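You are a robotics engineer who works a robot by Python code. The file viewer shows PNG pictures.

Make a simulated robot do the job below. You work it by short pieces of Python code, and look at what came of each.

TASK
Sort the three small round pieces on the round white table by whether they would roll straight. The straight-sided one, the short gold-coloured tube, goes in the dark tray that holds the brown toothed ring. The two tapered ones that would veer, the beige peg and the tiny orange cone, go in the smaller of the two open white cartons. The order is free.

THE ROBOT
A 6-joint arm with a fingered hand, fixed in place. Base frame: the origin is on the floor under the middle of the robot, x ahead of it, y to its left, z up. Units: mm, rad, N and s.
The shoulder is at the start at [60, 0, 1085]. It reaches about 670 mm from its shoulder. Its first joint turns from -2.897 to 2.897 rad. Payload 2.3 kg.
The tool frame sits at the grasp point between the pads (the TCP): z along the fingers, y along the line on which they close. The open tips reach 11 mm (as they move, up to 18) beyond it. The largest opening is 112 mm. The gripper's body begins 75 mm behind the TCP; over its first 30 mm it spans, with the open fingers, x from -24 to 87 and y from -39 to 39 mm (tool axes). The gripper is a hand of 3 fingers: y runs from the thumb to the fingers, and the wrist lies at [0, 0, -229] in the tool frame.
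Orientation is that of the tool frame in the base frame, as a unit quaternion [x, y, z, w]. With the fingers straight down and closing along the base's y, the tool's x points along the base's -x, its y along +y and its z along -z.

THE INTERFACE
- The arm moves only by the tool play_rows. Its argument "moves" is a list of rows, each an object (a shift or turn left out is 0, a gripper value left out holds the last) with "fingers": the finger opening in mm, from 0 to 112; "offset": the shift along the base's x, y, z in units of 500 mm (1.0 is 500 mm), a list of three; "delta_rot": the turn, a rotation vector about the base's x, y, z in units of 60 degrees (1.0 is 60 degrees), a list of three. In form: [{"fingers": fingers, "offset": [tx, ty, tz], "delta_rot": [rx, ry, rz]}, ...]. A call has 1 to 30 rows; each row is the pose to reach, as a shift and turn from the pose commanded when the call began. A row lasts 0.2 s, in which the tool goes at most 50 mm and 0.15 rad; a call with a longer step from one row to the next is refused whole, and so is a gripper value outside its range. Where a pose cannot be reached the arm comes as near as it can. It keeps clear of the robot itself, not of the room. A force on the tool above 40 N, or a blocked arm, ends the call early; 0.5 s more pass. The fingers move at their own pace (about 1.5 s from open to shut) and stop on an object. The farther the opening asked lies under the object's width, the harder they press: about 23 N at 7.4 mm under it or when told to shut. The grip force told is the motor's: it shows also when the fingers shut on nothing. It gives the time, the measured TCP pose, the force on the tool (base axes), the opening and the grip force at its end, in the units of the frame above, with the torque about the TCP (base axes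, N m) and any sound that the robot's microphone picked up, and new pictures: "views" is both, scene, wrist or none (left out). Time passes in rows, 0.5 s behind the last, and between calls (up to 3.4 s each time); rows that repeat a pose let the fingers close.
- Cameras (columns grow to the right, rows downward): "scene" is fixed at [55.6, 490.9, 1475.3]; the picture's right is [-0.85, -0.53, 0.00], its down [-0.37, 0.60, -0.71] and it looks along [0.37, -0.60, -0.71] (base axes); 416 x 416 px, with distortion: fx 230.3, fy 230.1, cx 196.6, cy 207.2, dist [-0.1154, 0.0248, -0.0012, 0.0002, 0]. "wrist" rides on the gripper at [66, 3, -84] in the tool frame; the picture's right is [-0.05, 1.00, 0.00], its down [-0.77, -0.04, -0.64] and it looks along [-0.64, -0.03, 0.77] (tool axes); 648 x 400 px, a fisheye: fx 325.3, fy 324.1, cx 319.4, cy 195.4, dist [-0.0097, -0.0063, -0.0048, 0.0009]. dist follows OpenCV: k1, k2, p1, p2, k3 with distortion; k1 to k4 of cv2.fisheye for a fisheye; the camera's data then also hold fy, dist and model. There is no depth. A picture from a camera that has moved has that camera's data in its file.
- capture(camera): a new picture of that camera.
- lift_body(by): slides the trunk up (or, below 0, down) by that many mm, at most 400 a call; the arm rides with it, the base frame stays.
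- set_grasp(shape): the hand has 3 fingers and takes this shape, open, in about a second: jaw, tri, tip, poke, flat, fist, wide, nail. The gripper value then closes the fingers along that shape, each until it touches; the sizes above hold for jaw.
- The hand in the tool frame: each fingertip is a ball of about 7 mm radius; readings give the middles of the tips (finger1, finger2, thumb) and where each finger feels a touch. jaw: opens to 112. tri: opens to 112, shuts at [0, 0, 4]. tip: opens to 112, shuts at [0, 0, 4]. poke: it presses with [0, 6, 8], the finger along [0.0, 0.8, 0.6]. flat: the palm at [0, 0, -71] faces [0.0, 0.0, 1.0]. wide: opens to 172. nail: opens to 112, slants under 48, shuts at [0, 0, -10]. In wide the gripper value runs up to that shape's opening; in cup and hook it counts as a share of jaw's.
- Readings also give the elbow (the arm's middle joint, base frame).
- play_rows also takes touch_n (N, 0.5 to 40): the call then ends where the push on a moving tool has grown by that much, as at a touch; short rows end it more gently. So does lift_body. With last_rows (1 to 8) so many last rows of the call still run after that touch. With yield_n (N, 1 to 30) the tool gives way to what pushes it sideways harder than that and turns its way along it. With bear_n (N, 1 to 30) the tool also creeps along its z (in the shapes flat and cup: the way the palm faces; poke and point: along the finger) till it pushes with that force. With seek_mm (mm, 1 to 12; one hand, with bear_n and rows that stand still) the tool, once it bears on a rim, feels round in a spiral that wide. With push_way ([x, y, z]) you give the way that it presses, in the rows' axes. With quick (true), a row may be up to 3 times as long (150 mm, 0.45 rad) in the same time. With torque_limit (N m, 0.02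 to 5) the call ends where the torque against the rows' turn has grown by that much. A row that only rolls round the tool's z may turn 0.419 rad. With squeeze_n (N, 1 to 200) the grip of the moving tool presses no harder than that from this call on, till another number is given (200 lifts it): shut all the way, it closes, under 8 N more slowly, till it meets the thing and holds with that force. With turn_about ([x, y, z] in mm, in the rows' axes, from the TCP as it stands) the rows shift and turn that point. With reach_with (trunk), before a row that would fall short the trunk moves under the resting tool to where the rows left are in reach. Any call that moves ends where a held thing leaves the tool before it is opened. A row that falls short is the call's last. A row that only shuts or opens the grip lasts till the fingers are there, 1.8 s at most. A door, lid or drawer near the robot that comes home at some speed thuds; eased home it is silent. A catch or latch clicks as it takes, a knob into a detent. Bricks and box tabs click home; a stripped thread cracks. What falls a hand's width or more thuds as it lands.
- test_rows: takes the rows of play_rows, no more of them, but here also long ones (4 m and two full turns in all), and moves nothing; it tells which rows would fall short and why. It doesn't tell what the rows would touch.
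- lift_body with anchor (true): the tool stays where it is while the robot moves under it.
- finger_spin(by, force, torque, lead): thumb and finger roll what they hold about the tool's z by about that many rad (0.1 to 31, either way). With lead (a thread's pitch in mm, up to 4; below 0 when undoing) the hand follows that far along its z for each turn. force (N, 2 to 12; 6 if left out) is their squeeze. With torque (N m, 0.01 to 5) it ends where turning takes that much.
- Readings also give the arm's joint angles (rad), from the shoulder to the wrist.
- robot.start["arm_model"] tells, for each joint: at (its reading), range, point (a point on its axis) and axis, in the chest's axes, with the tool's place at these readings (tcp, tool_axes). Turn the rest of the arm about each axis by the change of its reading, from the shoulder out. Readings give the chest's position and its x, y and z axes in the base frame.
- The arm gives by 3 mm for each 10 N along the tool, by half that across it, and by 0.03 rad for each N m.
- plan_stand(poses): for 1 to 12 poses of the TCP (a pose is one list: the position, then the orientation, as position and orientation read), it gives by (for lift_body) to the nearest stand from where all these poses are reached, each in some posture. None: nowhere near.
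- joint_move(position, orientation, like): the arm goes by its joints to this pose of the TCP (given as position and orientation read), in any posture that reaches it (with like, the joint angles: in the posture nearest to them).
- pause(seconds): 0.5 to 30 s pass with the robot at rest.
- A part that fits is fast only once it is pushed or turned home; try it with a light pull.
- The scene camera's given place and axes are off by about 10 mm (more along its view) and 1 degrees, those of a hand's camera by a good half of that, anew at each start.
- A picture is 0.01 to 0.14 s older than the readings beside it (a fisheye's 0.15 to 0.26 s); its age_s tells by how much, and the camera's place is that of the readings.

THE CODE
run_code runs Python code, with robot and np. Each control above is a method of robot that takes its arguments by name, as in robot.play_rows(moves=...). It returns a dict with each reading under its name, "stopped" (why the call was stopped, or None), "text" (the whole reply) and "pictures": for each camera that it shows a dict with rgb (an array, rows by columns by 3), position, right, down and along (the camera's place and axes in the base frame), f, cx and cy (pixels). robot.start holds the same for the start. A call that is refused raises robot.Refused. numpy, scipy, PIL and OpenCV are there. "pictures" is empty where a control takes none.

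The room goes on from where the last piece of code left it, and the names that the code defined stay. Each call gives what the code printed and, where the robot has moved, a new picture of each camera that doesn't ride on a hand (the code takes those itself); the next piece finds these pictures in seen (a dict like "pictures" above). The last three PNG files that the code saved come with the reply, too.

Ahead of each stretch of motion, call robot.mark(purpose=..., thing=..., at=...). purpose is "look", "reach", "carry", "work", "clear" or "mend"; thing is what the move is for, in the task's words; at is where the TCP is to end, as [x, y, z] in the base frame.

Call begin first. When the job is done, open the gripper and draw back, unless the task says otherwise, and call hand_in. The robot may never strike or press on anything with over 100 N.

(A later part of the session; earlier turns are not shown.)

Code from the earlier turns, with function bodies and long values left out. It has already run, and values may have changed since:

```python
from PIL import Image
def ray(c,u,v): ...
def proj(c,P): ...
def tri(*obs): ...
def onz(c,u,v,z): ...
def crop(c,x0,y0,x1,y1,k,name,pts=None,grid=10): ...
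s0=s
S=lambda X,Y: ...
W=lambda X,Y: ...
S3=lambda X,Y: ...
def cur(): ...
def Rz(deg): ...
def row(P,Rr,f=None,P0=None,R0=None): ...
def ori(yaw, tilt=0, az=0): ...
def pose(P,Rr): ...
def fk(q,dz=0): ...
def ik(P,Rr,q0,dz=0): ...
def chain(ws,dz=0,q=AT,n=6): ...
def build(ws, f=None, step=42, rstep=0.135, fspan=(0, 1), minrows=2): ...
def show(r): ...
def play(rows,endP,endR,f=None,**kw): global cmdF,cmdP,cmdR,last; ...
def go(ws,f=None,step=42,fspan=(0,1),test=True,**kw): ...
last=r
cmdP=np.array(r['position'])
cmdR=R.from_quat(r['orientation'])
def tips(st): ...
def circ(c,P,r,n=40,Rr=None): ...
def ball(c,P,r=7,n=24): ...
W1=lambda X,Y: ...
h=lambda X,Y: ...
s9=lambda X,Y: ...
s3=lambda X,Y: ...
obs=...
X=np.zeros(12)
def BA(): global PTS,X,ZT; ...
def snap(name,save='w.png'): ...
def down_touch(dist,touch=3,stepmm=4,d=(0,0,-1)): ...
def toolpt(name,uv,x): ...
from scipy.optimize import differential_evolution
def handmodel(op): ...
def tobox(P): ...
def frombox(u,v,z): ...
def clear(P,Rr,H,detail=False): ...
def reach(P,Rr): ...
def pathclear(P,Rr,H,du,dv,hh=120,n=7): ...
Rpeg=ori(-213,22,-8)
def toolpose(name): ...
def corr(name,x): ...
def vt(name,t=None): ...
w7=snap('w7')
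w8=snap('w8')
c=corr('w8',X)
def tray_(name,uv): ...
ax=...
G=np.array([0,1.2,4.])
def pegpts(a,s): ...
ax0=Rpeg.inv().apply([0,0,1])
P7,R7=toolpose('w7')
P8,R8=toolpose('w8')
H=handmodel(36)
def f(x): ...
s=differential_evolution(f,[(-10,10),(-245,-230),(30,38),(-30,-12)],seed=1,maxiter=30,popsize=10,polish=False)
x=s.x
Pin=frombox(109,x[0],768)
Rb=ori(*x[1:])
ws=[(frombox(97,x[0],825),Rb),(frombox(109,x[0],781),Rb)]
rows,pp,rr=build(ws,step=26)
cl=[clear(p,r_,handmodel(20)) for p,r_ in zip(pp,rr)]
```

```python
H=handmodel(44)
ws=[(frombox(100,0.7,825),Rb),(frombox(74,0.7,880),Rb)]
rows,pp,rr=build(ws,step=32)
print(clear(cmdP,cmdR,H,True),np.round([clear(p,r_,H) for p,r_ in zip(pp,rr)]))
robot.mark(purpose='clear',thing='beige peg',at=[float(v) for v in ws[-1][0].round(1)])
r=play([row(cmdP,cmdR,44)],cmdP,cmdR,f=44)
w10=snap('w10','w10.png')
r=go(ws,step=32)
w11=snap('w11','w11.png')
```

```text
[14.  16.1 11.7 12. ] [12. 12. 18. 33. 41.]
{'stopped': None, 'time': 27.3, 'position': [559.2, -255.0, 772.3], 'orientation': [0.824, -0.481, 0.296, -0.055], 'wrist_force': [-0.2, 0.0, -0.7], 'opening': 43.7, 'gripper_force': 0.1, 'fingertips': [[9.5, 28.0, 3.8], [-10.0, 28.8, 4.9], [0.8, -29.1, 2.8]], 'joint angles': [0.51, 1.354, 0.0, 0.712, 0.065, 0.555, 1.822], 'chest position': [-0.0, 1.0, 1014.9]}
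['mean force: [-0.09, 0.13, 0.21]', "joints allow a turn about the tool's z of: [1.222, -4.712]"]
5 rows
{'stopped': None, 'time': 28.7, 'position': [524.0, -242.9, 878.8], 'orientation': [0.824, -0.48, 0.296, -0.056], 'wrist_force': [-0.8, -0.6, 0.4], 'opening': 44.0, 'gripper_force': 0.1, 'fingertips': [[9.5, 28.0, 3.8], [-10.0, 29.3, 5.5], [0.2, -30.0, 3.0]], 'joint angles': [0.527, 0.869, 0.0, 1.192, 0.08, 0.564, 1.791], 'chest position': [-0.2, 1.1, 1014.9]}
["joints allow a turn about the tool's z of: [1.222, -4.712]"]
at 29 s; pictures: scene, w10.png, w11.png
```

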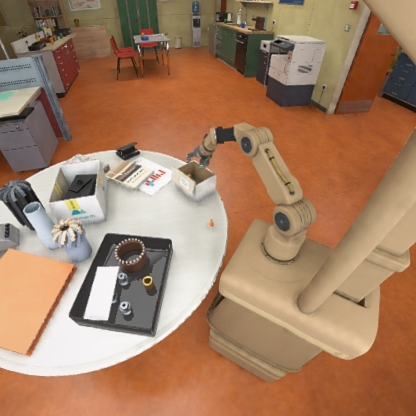

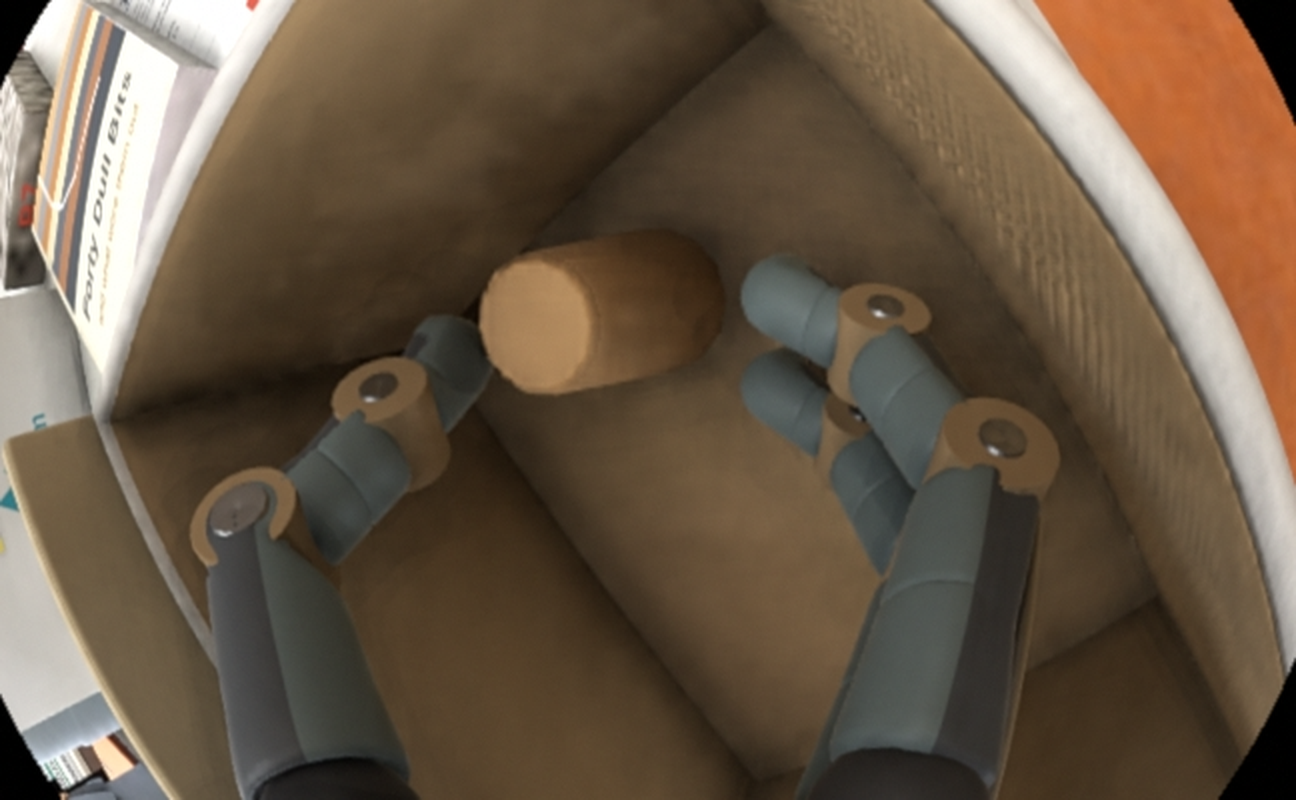

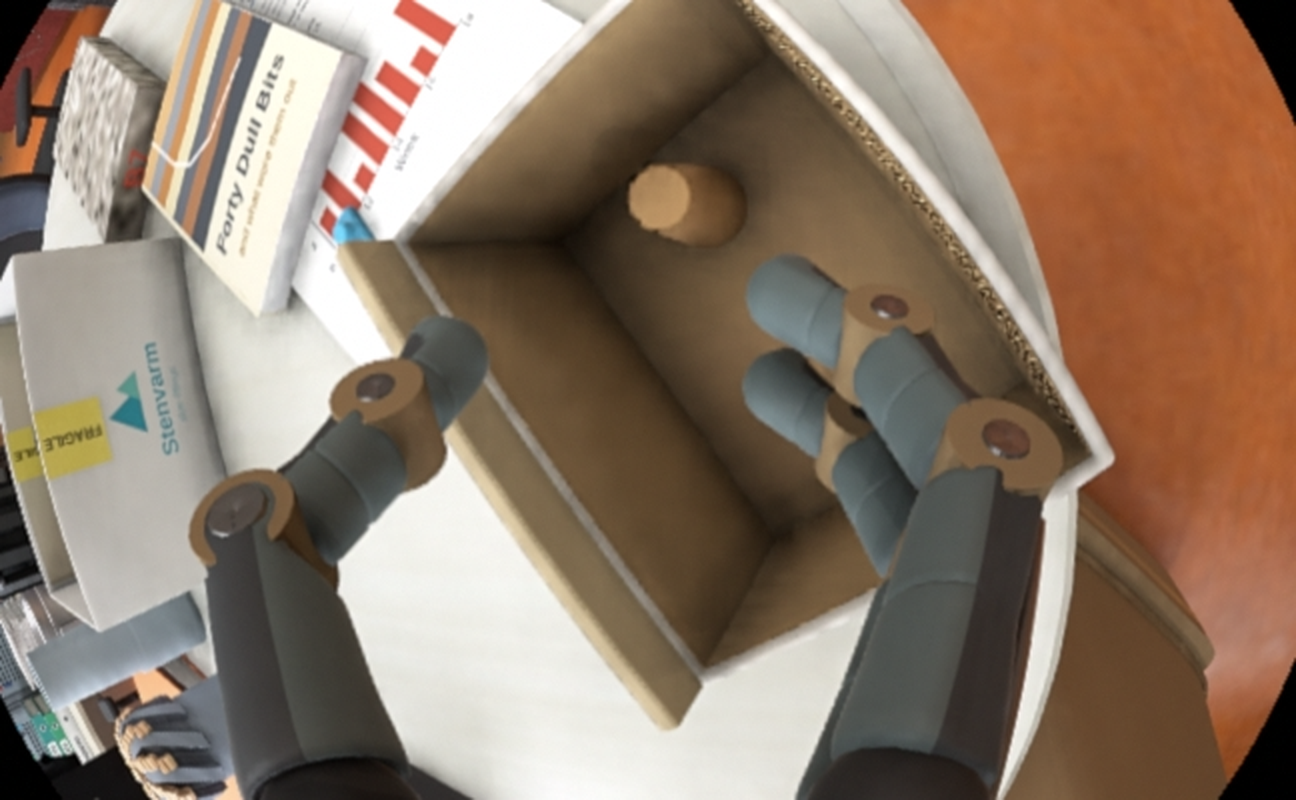

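```python
pt=tri((corr('w10',X),*h(538,327)),(corr('w11',X),*h(659,197)));print(pt,tobox(pt[0]))
PEG=onz(corr('w11',X),*h(659,197),782);print(PEG,tobox(PEG),tobox(onz(corr('w11',X),*h(708,206),736)))
def pegclear(P,Rr,H):
    Q=P+Rr.apply(H[:,:3]);dr=np.linalg.norm(Q[:,:2]-PEG[:2],axis=1)-np.interp(Q[:,2],[736,783],[15.5,10.5]);dz=Q[:,2]-783
    return (np.where(dz>0,np.hypot(np.maximum(dr,0),dz),dr)-H[:,3]).min()
H=handmodel(24)
for u in (66,74,82,90):
  for yr in[(-205,-190),(-245,-212)]:
    def f(x):
        P=frombox(u,x[0],757);Rr=ori(x[1],x[2],x[3]);return -min(clear(P,Rr,H),pegclear(P,Rr,H))+max(0,reach(P,Rr)-434)+0.05*x[2]
    s=differential_evolution(f,[(-12,12),yr,(18,36),(-38,-12)],seed=1,maxiter=30,popsize=10,polish=False);x=s.x
    P=frombox(u,x[0],757);Rr=ori(*x[1:]);print(u,x.round(1),clear(P,Rr,H,True),round(pegclear(P,Rr,H),1),round(reach(P,Rr)))
Rc=Rz(-212)
ws=[((455,-195,893),ori(-228,22,-20)),((370,-100,858),ori(-216,6,-20)),((343.5,-75.5,798),Rc)]
rows,pp,rr=build(ws)
cl=[clear(p,r_,handmodel(44)) for p,r_ in zip(pp,rr)];print(np.round(cl))
q=np.array(last['joint angles'])
for p,r_ in zip(pp,rr):
    q,e=ik(p,r_,q,-70);print(q.round(2),round(e,1))
if min(cl)>18:
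    robot.mark(purpose='reach',thing='tiny orange cone',at=[343.5,-75.5,746])
    r=go(ws,f=36)
    w12=snap('w12')
    c=corr('w12',X)
    crop(w12,220,40,420,240,5,'a.png',pts=np.vstack([ball(c,p) for p in vt('w12')]+[circ(c,PTS['cone_top'],2.3,12),circ(c,PTS['cone_base'],10.5)]))
```

```text
(array([ 568.9, -256.2,  784.9]), [0.2, 0.2]) [119.92681515   1.77333579 784.9       ]
[ 569.8 -255.8  782. ] [120.65685603   2.43442604 782.        ] [119.89169147   0.91965768 736.        ]
66 [  -6.1 -199.4   23.   -37.5] [10.1 42.   7.1  7.1] 31.8 432
66 [  -4.1 -212.    22.3  -38. ] [ 4.9 42.1  7.8  5.6] 28.6 434
74 [  -6.5 -199.9   25.3  -37.5] [12.9 39.9  7.2  7.2] 23.5 432
74 [  -4.3 -213.1   24.3  -34.2] [ 7.5 41.3  7.1  7.1] 20.5 434
82 [  -6.9 -200.3   27.4  -37.8] [13.6 37.7  7.3  7.3] 15.3 433
82 [  -2.9 -218.6   26.4  -29.2] [ 7.6 41.7  7.7  7.7] 12.0 434
90 [  -7.  -200.2   29.8  -36.9] [13.6 36.9  7.3  7.3] 7.3 433
90 [   1.1 -218.    29.6  -14.8] [ 7.7 41.6  7.7  7.7] 7.8 434
[41. 40. 38. 42. 66. 99. 87. 74. 70.]
[0.52 0.8  0.   1.26 0.03 0.63 1.75] 0.0
[ 0.51  0.7   0.    1.37 -0.05  0.72  1.7 ] 0.0
[ 0.48  0.61  0.    1.49 -0.13  0.79  1.66] 0.0
[ 0.44  0.53  0.    1.62 -0.16  0.82  1.65] 0.0
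[ 0.38  0.47  0.    1.75 -0.19  0.82  1.67] 0.0
[ 0.32  0.45  0.    1.85 -0.22  0.83  1.68] 0.0
[ 0.28  0.49  0.    1.93 -0.21  0.78  1.69] 0.0
[ 0.26  0.56  0.    1.96 -0.18  0.7   1.7 ] 0.0
[ 0.26  0.6   0.    1.97 -0.17  0.67  1.7 ] 0.0
9 rows
{'stopped': None, 'time': 30.9, 'position': [344.2, -75.6, 798.4], 'orientation': [0.961, -0.275, -0.004, 0.0], 'wrist_force': [0.6, 0.0, -0.5], 'opening': 36.7, 'gripper_force': 0.0, 'fingertips': [[10.7, 25.5, 3.9], [-10.4, 24.5, 3.7], [-0.2, -24.8, 2.9]], 'joint angles': [0.262, 0.604, 0.0, 1.957, -0.175, 0.682, 1.691], 'chest position': [-0.3, 1.5, 1014.9]}
["joints allow a turn about the tool's z of: [1.222, -4.712]"]
at 31 s; pictures: scene, w.png, a.png
```

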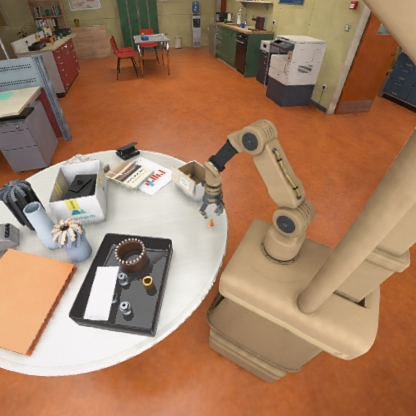

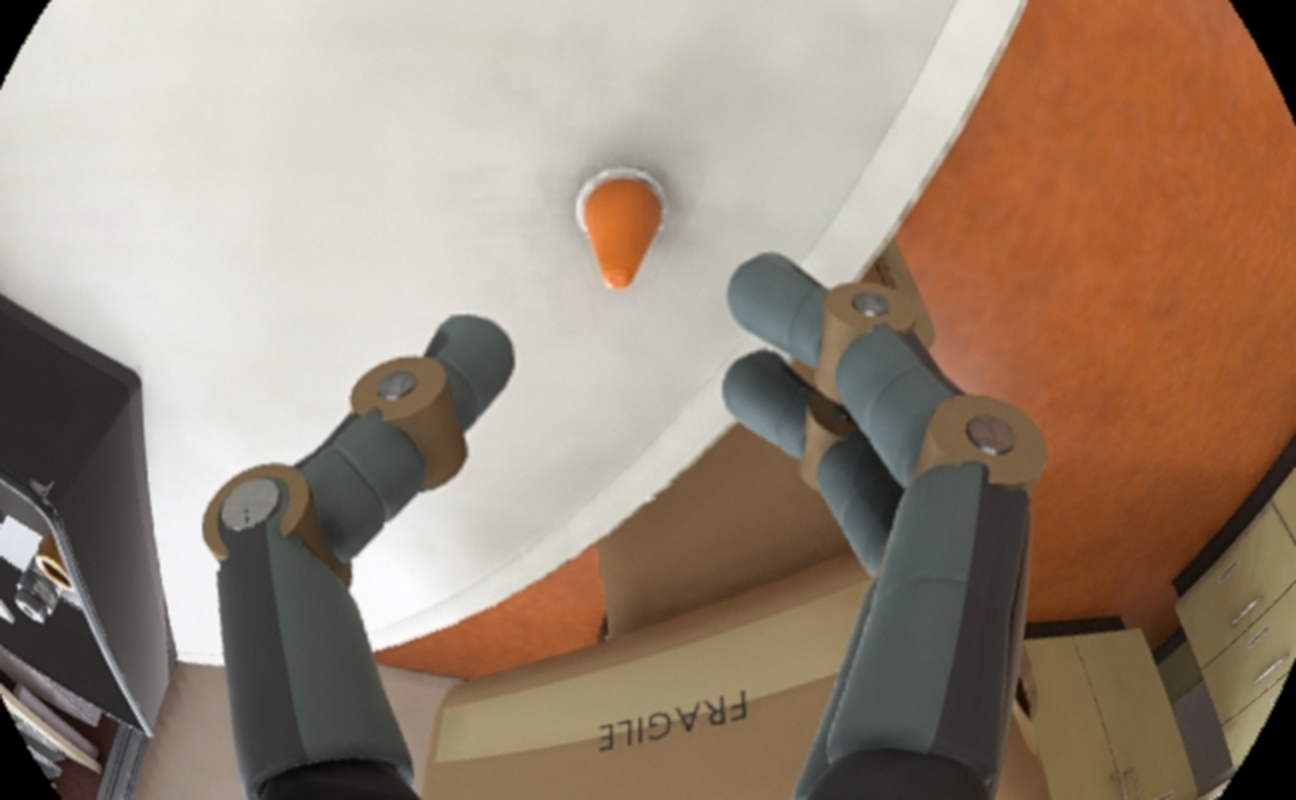

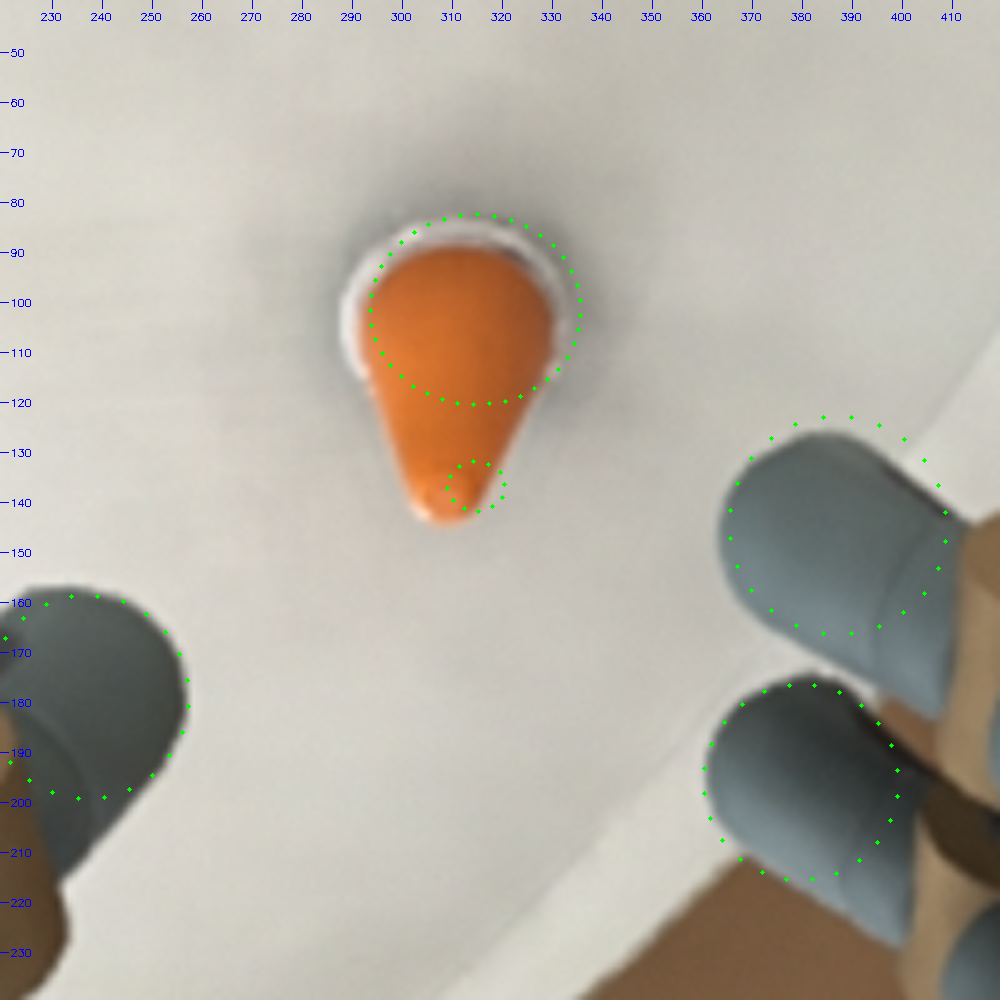

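```python
obs['cone_top']['w12']=(309,138);obs['cone_base']['w12']=(310.5,103.3)
import io,contextlib
with contextlib.redirect_stdout(io.StringIO()) as fo: BA()
print('\n'.join(l for l in fo.getvalue().split('\n') if l.startswith(('wrist','cone'))))
c=corr('w12',X);P12,R12=toolpose('w12')
cb=onz(c,310.5,103.3,ZT+1);ct=onz(c,309,138,PTS['cone_top'][2]);print(cb,ct,P12,cmdP)
cc=(cb[:2]*2+ct[:2])/3-(P12[:2]-cmdP[:2])*0.7
Pc=np.r_[cc,746.5]-Rc.apply([0,1.8,0]);print(Pc)
robot.mark(purpose='reach',thing='tiny orange cone',at=[float(v) for v in Pc.round(1)])
r=go([(Pc+[0,0,22],Rc),(Pc,Rc)],step=24)
w13=snap('w13')
c=corr('w13',X)
crop(w13,220,90,420,270,5,'a.png',pts=np.vstack([ball(c,p) for p in vt('w13')]+[proj(c,vt('w13',[[0,1.8,15-k] for k in range(0,38,4)]))]))
```

```text
wrist [-3.5  2.8 -2.2] [ 0.1   0.12 -0.2 ] scene [  4.6   0.1 -12.2] [-0.03 -0.36 -0.15] table 731.8 cost 30.4
cone_top [344.2 -74.4 769.1] {'s0': [-0.3, -0.7], 'w0': [0.8, 1.6], 'w1': [2.1, -0.7], 'w2': [-0.1, -0.1], 'w5': [0.8, -0.4], 'w12': [1.4, 0.4]}
cone_base [344.2 -74.  733. ] {'s0': [-0.2, -0.3], 'w0': [0.2, 1.1], 'w1': [-0.7, 0.1], 'w2': [0.3, 0.1], 'w5': [-1.1, -2.1], 'w12': [0.7, -0.0]}
[344.3 -73.6 732.8] [344.7 -74.1 769.1] [344.58575739 -74.68246299 797.90527709] [343.5 -75.5 798. ]
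[344.62715784 -72.812456   746.5       ]
4 rows
{'stopped': None, 'time': 32.0, 'position': [345.2, -72.0, 744.9], 'orientation': [0.961, -0.276, -0.004, 0.0], 'wrist_force': [-0.3, -0.6, 0.1], 'opening': 36.7, 'gripper_force': 0.1, 'fingertips': [[10.7, 25.5, 3.9], [-10.4, 24.5, 3.7], [-0.2, -24.8, 2.9]], 'joint angles': [0.253, 0.789, 0.0, 1.943, -0.12, 0.485, 1.752], 'chest position': [-0.3, 1.5, 1014.9]}
["joints allow a turn about the tool's z of: [1.222, -4.712]"]
at 32 s; pictures: scene, w.png, a.png
```

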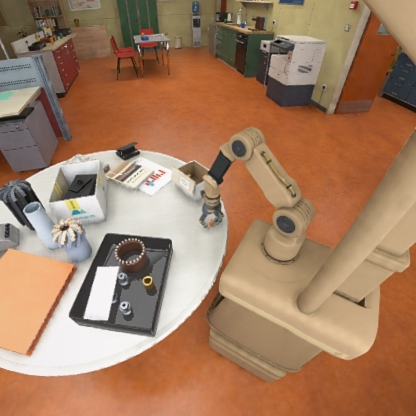

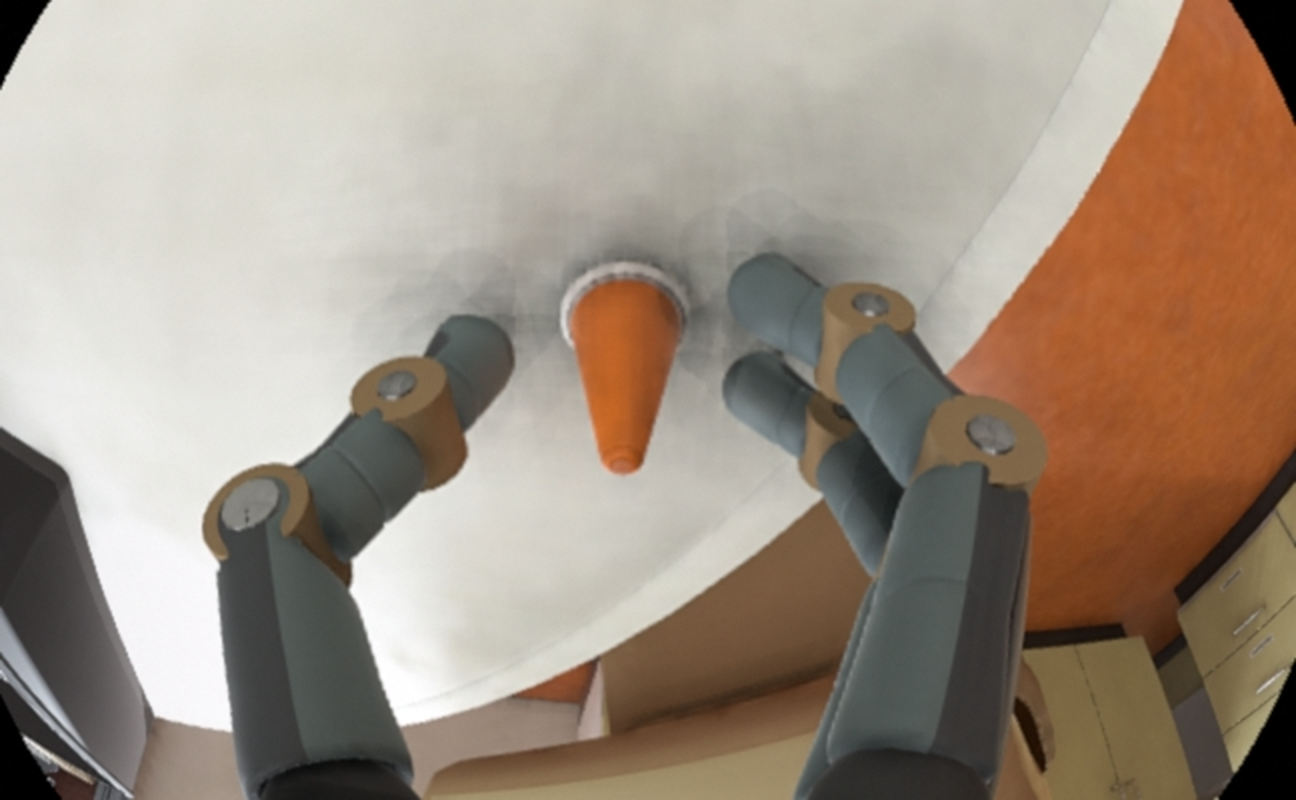

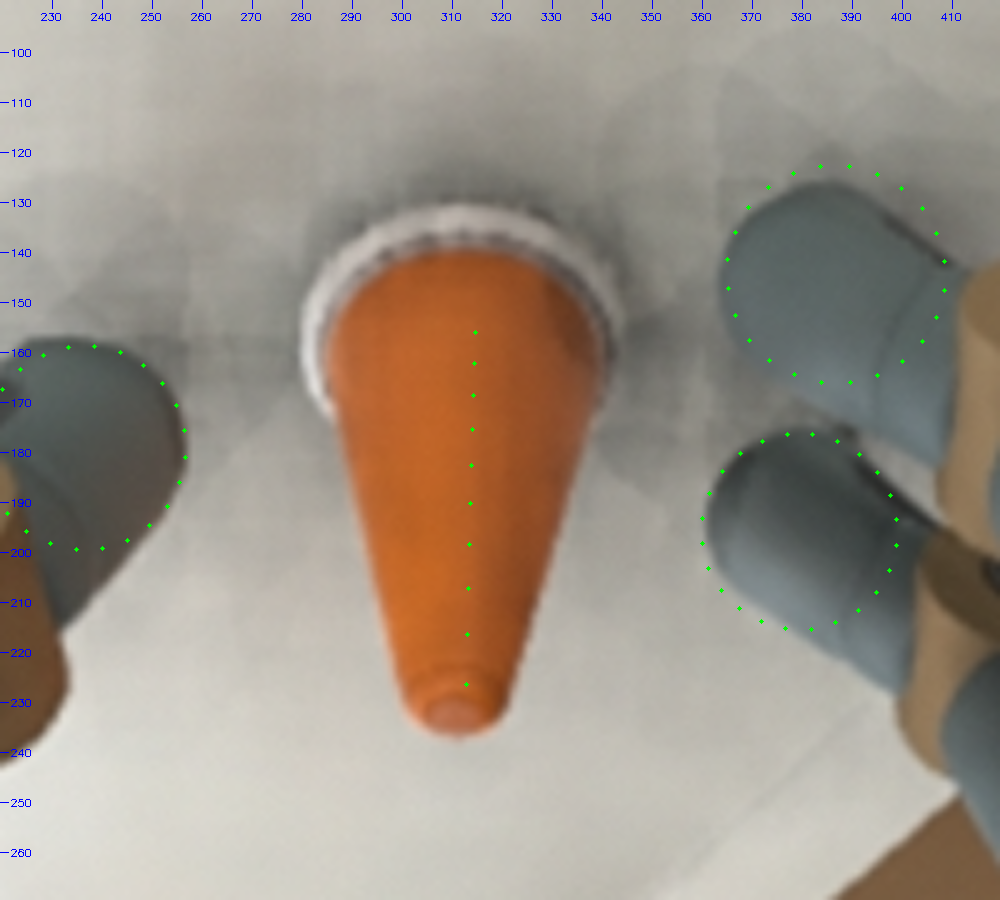

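```python
r=play([row(cmdP,cmdR,0)],cmdP,cmdR,f=0,squeeze_n=8)
w14=snap('w14')
```

```text
{'stopped': None, 'time': 33.7, 'position': [343.8, -72.1, 744.7], 'orientation': [0.961, -0.277, -0.003, 0.001], 'wrist_force': [0.4, -0.4, 0.7], 'opening': 11.6, 'gripper_force': 5.6, 'fingertips': [[9.4, 10.2, 4.2], [-10.2, 12.1, 4.1], [-0.2, -14.2, 2.6]], 'joint angles': [0.253, 0.785, 0.0, 1.944, -0.12, 0.485, 1.752], 'chest position': [-0.4, 1.5, 1014.9]}
['mean force: [0.01, -0.1, 0.37]', 'touch: [[5.7, 8.8, 11.3], [-5.7, 8.6, 8.9], [0.2, -8.3, 4.3]]', "joints allow a turn about the tool's z of: [1.222, -4.712]"]
at 34 s; pictures: scene, w.png
```

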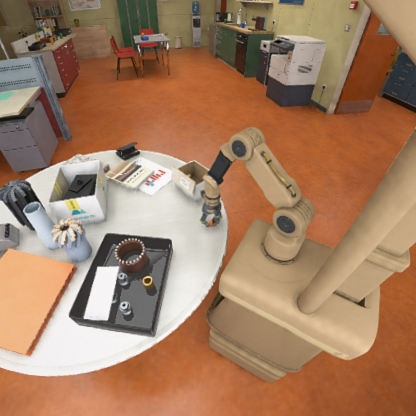

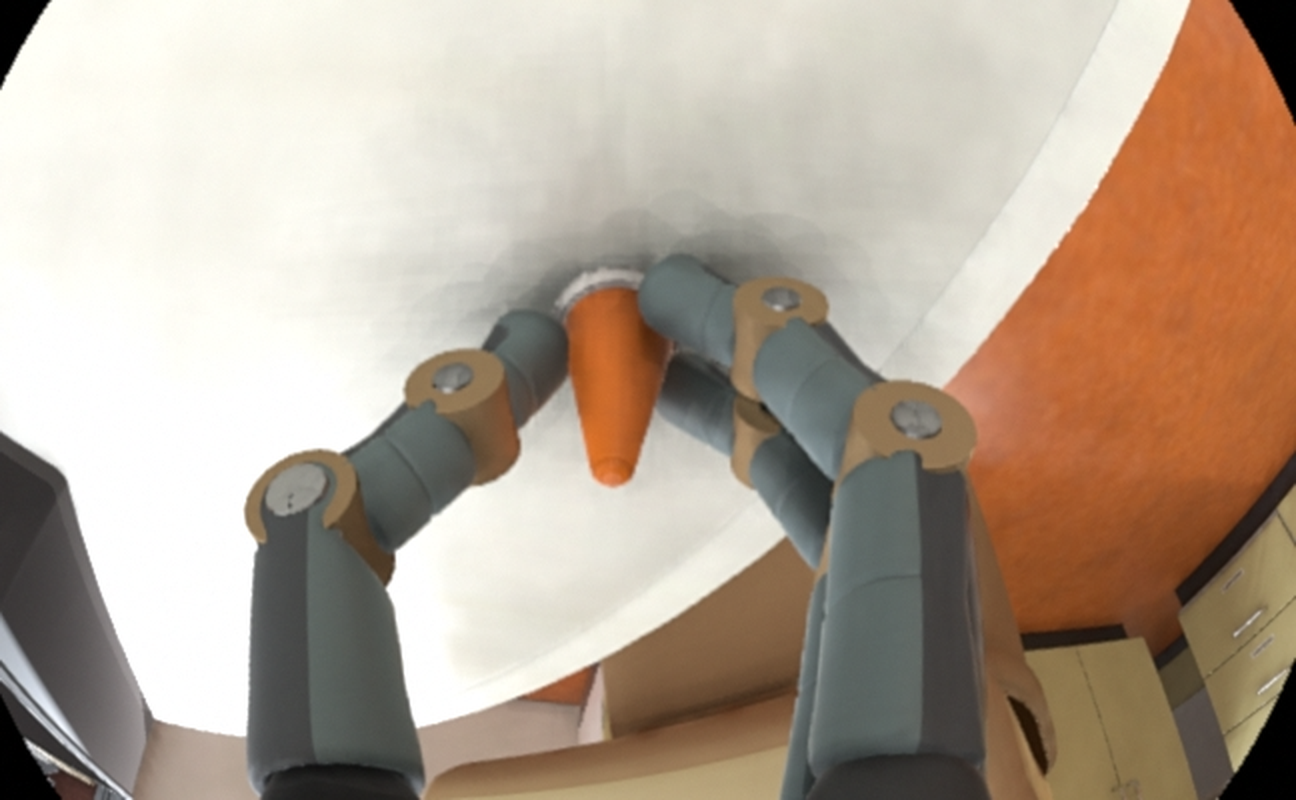

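```python
robot.mark(purpose='carry',thing='tiny orange cone',at=[float(v) for v in frombox(76,-5,757).round(1)])
P0=cmdP.copy()
r=play([row(P0+[0,0,z],cmdR) for z in (3,8,15)],P0+[0,0,15],cmdR)
w15=snap('w15')
```

```text
{'stopped': None, 'time': 34.7, 'position': [345.3, -72.7, 762.1], 'orientation': [0.961, -0.277, -0.003, 0.001], 'wrist_force': [-0.6, 0.2, 0.1], 'opening': 12.4, 'gripper_force': 6.1, 'fingertips': [[9.5, 9.2, 4.8], [-10.2, 12.1, 4.1], [-0.3, -13.2, 1.9]], 'joint angles': [0.253, 0.726, 0.0, 1.951, -0.136, 0.545, 1.738], 'chest position': [-0.4, 1.5, 1014.9]}
['touch: [[6.5, 7.5, 9.7], [-5.9, 9.9, 9.8], [0.1, -7.9, 4.3]]', "joints allow a turn about the tool's z of: [1.222, -4.712]"]
at 35 s; pictures: scene, w.png
```

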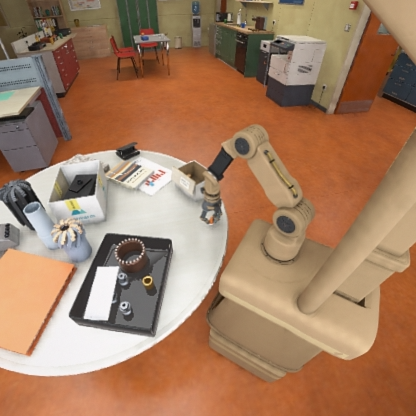

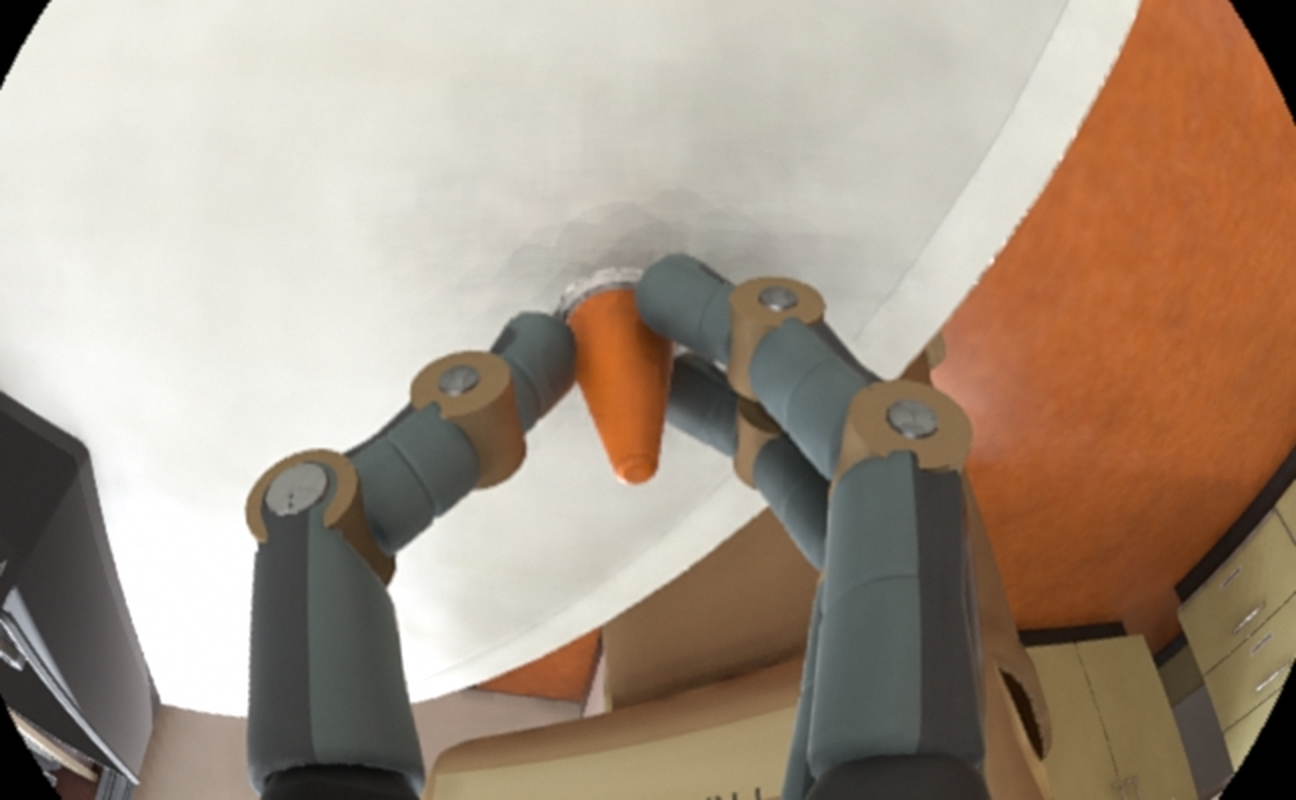

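```python
c=corr('w11',X);print('carton now',tobox(np.array([onz(c,*h(*p),829) for p in[(704,671),(1095,452),(410,243)]])).round(1).tolist())
H=handmodel(25)
def f(x):
    P=frombox(76,x[0],754);Rr=ori(x[1],x[2],x[3]);return -min(clear(P,Rr,H),pegclear(P,Rr,H))+max(0,reach(P,Rr)-434)+0.05*x[2]
s=differential_evolution(f,[(-12,12),(-216,-196),(18,32),(-38,-12)],seed=1,maxiter=40,popsize=10,polish=False);x=s.x
Pin=frombox(76,x[0],754);Rb2=ori(*x[1:]);v2=x[0];print(x.round(1),Pin,clear(Pin,Rb2,H,True),pegclear(Pin,Rb2,H),reach(Pin,Rb2))
ws=[((356,-86,825),ori(-210,4,-30)),((415,-165,880),ori(-206,15,-34)),(frombox(56,v2,868),Rb2)]
rows,pp,rr=build(ws,step=38)
Hc=np.vstack([handmodel(12),[[0,1,6,12]]])
cl=[clear(p,r_,Hc) for p,r_ in zip(pp,rr)];print(np.round(cl))
if min(cl)>18:
    robot.mark(purpose='carry',thing='tiny orange cone',at=[float(v) for v in Pin.round(1)])
    r=go(ws,step=38)
    w16=snap('w16')
```

```text
carton now [[-1.6, 58.6, 829.0], [-1.1, -58.4, 829.0], [148.3, 57.2, 829.0]]
[  -7.  -200.2   27.3  -38. ] [ 524.43900195 -250.78879068  754.        ] [ 7.9 39.5  7.1  7.1] 20.87235676306677 428.0133308310114
[66. 75. 91. 82. 61. 40. 30. 34. 36. 35.]
10 rows
{'stopped': None, 'time': 37.1, 'position': [505.5, -247.3, 866.8], 'orientation': [0.957, -0.17, 0.207, 0.109], 'wrist_force': [-0.6, 0.5, -0.4], 'opening': 10.7, 'gripper_force': 7.7, 'fingertips': [[10.0, 9.1, 3.8], [-10.1, 10.7, 3.9], [0.2, -12.5, 3.1]], 'joint angles': [0.466, 0.93, 0.0, 1.056, -0.349, 0.808, 1.33], 'chest position': [-0.1, 1.1, 1014.9]}
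['touch: [[5.8, 6.0, 5.3], [-7.1, 6.7, 4.4], [0.3, -7.4, 3.5]]', "joints allow a turn about the tool's z of: [1.571, -4.363]"]
at 37 s; pictures: scene, w.png
```

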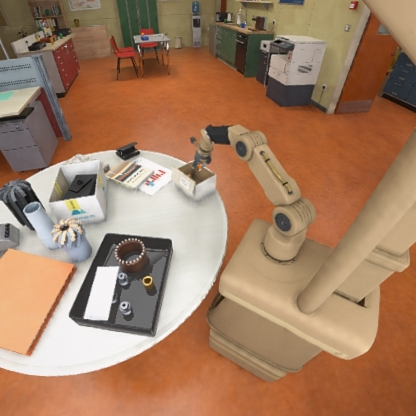

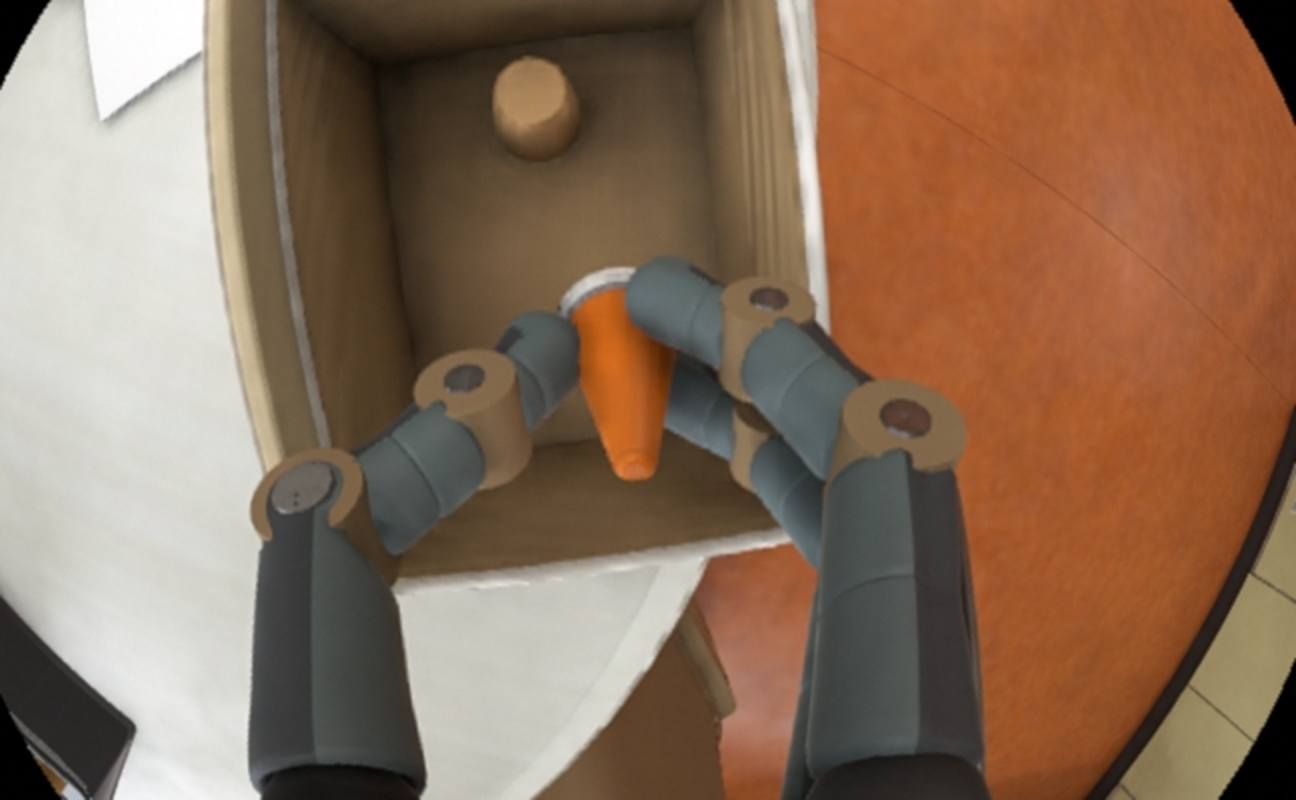

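```python
c=corr('w16',X)
L=tobox(np.array([onz(c,*h(*p),829) for p in[(279,50),(291,230),(325,420)]]));Rr_=tobox(np.array([onz(c,*h(*p),829) for p in[(781,50),(800,200),(806,280)]]));N=tobox(np.array([onz(c,*h(*p),829) for p in[(420,578),(600,559),(770,531)]]))
print(L.round(1).tolist(),Rr_.round(1).tolist(),N.round(1).tolist(),tobox(toolpose('w16')[0]),tobox(cmdP))
dv=(L[:,1].mean()+Rr_[:,1].mean())/2-(tobox(toolpose('w16')[0])[1]-tobox(cmdP)[1]);print('dv',dv)
v3=v2+float(np.clip(dv*0.7,-2,2))
ws=[(frombox(69,v3,815),Rb2),(frombox(77,v3,768),Rb2)]
rows,pp,rr=build(ws,step=25)
cl=[clear(p,r_,Hc) for p,r_ in zip(pp,rr)];print(np.round(cl))
if min(cl)>6 and abs(dv)<3.5:
    robot.mark(purpose='carry',thing='tiny orange cone',at=[float(v) for v in frombox(77,v3,754).round(1)])
    r=go(ws,step=25)
    if r and not r['stopped']:
        r=down_touch(18,touch=1.6,stepmm=2.6)
    w17=snap('w17')
```

```text
[[133.8, 59.2, 829.0], [90.0, 59.1, 829.0], [45.5, 58.5, 829.0]] [[118.2, -55.6, 829.0], [82.3, -56.0, 829.0], [63.7, -55.9, 829.0]] [[2.5, 44.1, 829.0], [2.2, -1.0, 829.0], [2.5, -43.9, 829.0]] [ 56.92540029  -8.44663644 866.27126827] [ 56.          -6.97288879 868.        ]
dv 3.015860935297284
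[25. 10.  8.  8.  8.  7.]
6 rows
{'stopped': None, 'time': 38.6, 'position': [525.7, -248.5, 766.6], 'orientation': [0.957, -0.17, 0.208, 0.109], 'wrist_force': [0.0, 0.3, -0.3], 'opening': 10.7, 'gripper_force': 8.3, 'fingertips': [[10.6, 8.5, 4.6], [-9.7, 10.8, 3.1], [0.2, -12.5, 3.1]], 'joint angles': [0.45, 1.292, 0.0, 0.798, -0.351, 0.689, 1.417], 'chest position': [0.1, 1.1, 1014.9]}
['touch: [[4.4, 6.2, 4.0], [-7.6, 7.1, 3.4], [-0.2, -7.5, 3.5]]', "joints allow a turn about the tool's z of: [1.571, -4.363]"]
{'stopped': "stopped in row 7: the force on the tool changed by as much as was asked; the commanded pose now lies on the row's line, as far along as the tool got", 'time': 40.5, 'position': [527.1, -248.7, 753.0], 'orientation': [0.957, -0.17, 0.209, 0.109], 'wrist_force': [-0.5, 0.5, 0.8], 'opening': 10.7, 'gripper_force': 7.8, 'fingertips': [[10.6, 8.5, 4.6], [-9.7, 10.8, 3.1], [0.2, -12.5, 3.1]], 'joint angles': [0.449, 1.333, 0.0, 0.773, -0.349, 0.668, 1.428], 'chest position': [-0.1, 1.1, 1014.9]}
['touch: [[4.7, 6.0, 5.3], [-6.2, 6.7, 4.7], [0.0, -7.3, 4.3]]', "joints allow a turn about the tool's z of: [1.571, -4.363]", "stopped in row 7: the force on the tool changed by as much as was asked; the commanded pose now lies on the row's line, as far along as the tool got"]
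at 41 s; pictures: scene, w.png
```

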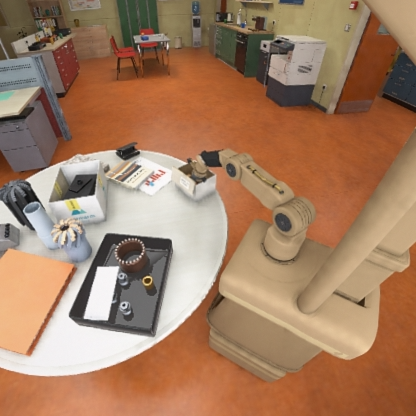

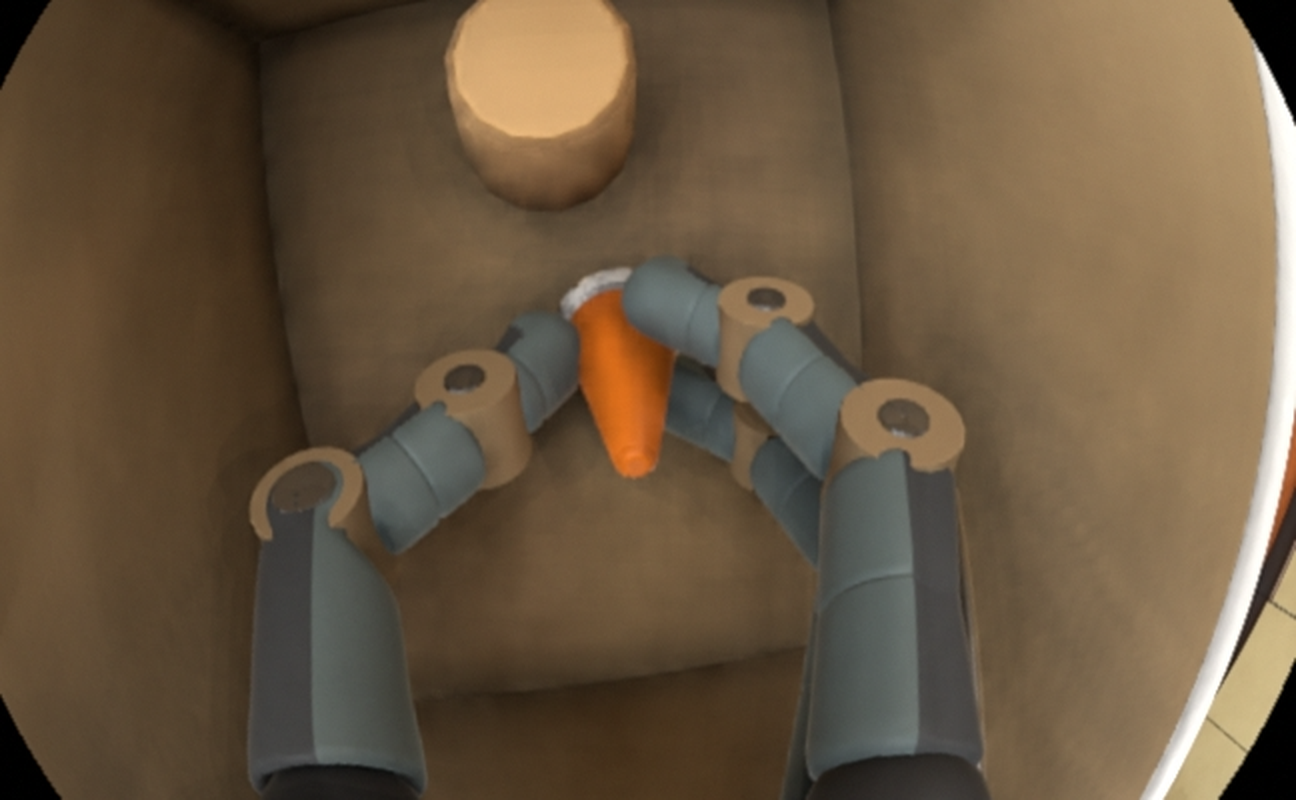

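```python
cmdP=np.r_[frombox(77,v3,0)[:2],cmdP[2]];cmdR=Rb2
ws=[(frombox(69,v3,815),Rb2),(frombox(52,v3,875),Rb2),(frombox(25,v3,950),Rb2)]
robot.mark(purpose='clear',thing='tiny orange cone',at=[float(v) for v in ws[-1][0].round(1)])
r=play([row(cmdP,cmdR,27)],cmdP,cmdR,f=27)
w18=snap('w18','w18.png')
r=go(ws,f=70,step=30,fspan=(0.66,1))
w19=snap('w19','w19.png')
```

```text
{'stopped': None, 'time': 41.8, 'position': [527.2, -248.8, 752.8], 'orientation': [0.957, -0.17, 0.209, 0.109], 'wrist_force': [-0.5, -0.3, 0.1], 'opening': 27.4, 'gripper_force': 0.0, 'fingertips': [[10.1, 20.0, 4.2], [-9.6, 19.8, 4.5], [0.1, -20.5, 3.3]], 'joint angles': [0.449, 1.335, 0.0, 0.773, -0.349, 0.668, 1.428], 'chest position': [-0.0, 1.1, 1014.9]}
['mean force: [0.02, -0.08, 0.37]', "joints allow a turn about the tool's z of: [1.571, -4.363]"]
9 rows
{'stopped': None, 'time': 44.1, 'position': [475.6, -232.3, 950.1], 'orientation': [0.957, -0.17, 0.209, 0.109], 'wrist_force': [0.0, -0.7, -0.4], 'opening': 68.4, 'gripper_force': 0.1, 'fingertips': [[10.5, 40.9, 5.2], [-9.8, 41.6, 5.3], [0.1, -42.1, 3.3]], 'joint angles': [0.468, 0.646, 0.0, 1.185, -0.38, 0.988, 1.248], 'chest position': [-0.3, 1.2, 1014.9]}
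["joints allow a turn about the tool's z of: [1.745, -4.189]"]
at 44 s; pictures: scene, w18.png, w19.png
```

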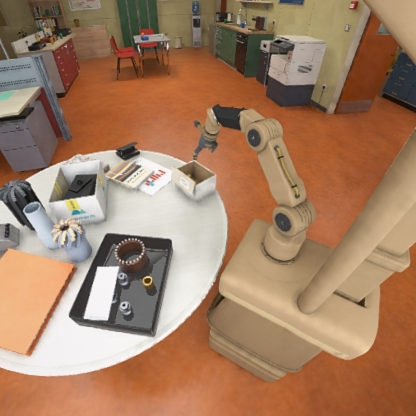

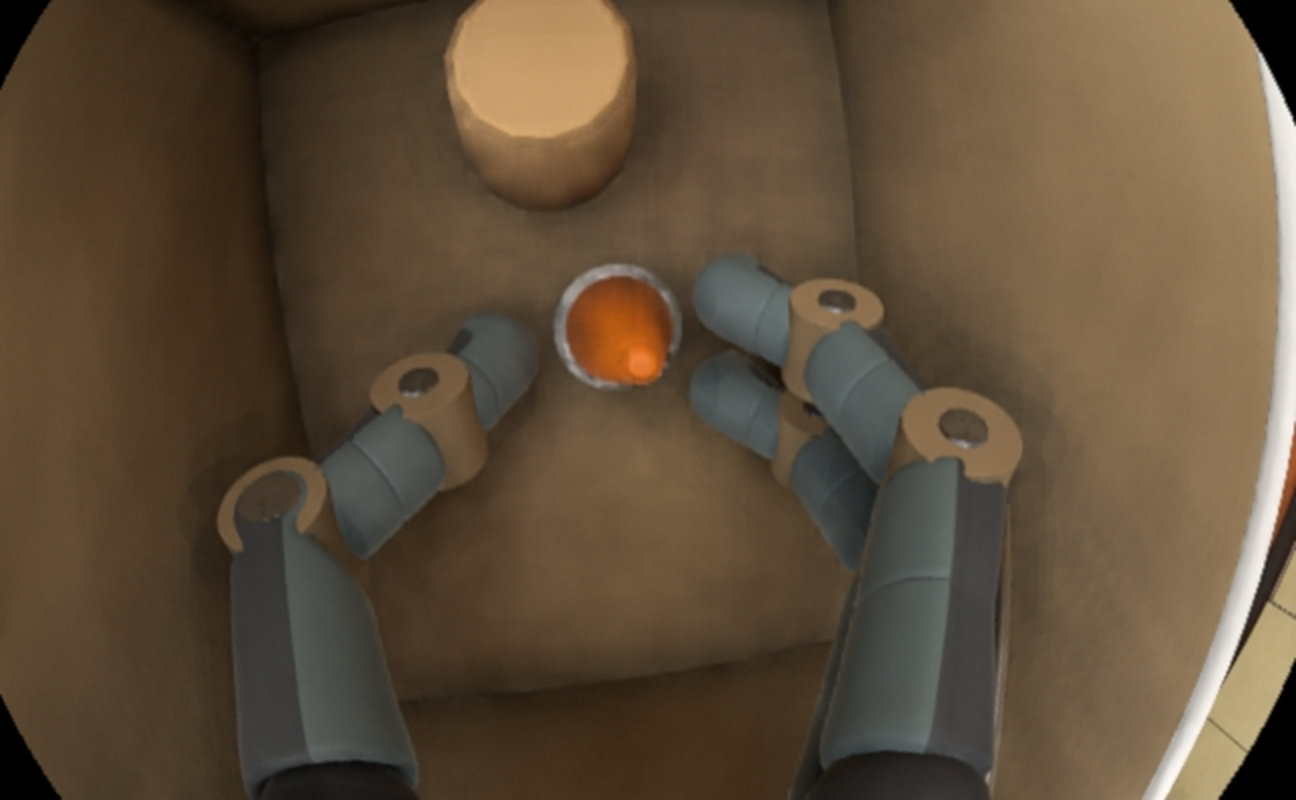

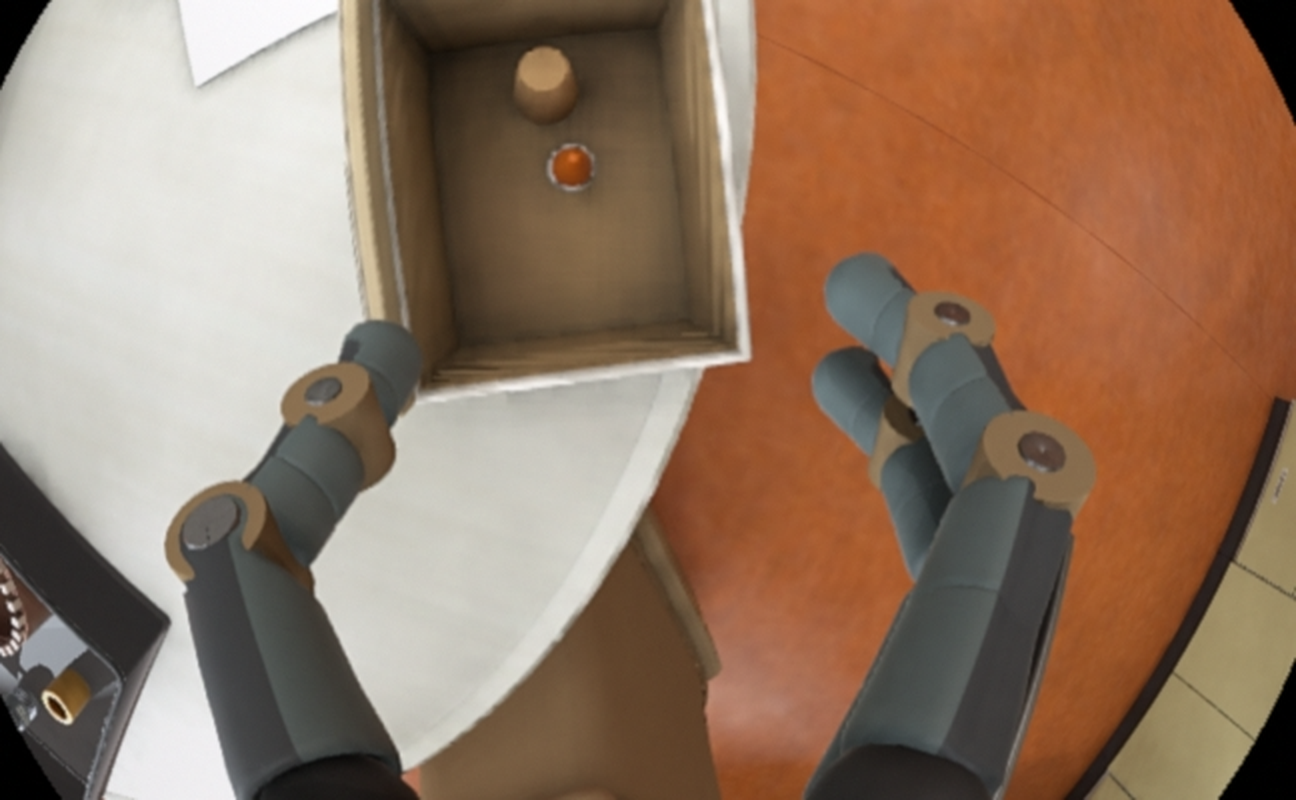

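```python
s1=robot.capture(camera='scene')['pictures']['scene']
a=s0['rgb'][130:390,0:240];b=s1['rgb'][130:390,0:240];d=np.clip(np.abs(a.astype(int)-b.astype(int))*3,0,255).astype(np.uint8)
Image.fromarray(np.hstack([a,b,d])).resize((1800,650),Image.LANCZOS).save('cmp.png')
```

```text
at 44 s; pictures: cmp.png
```

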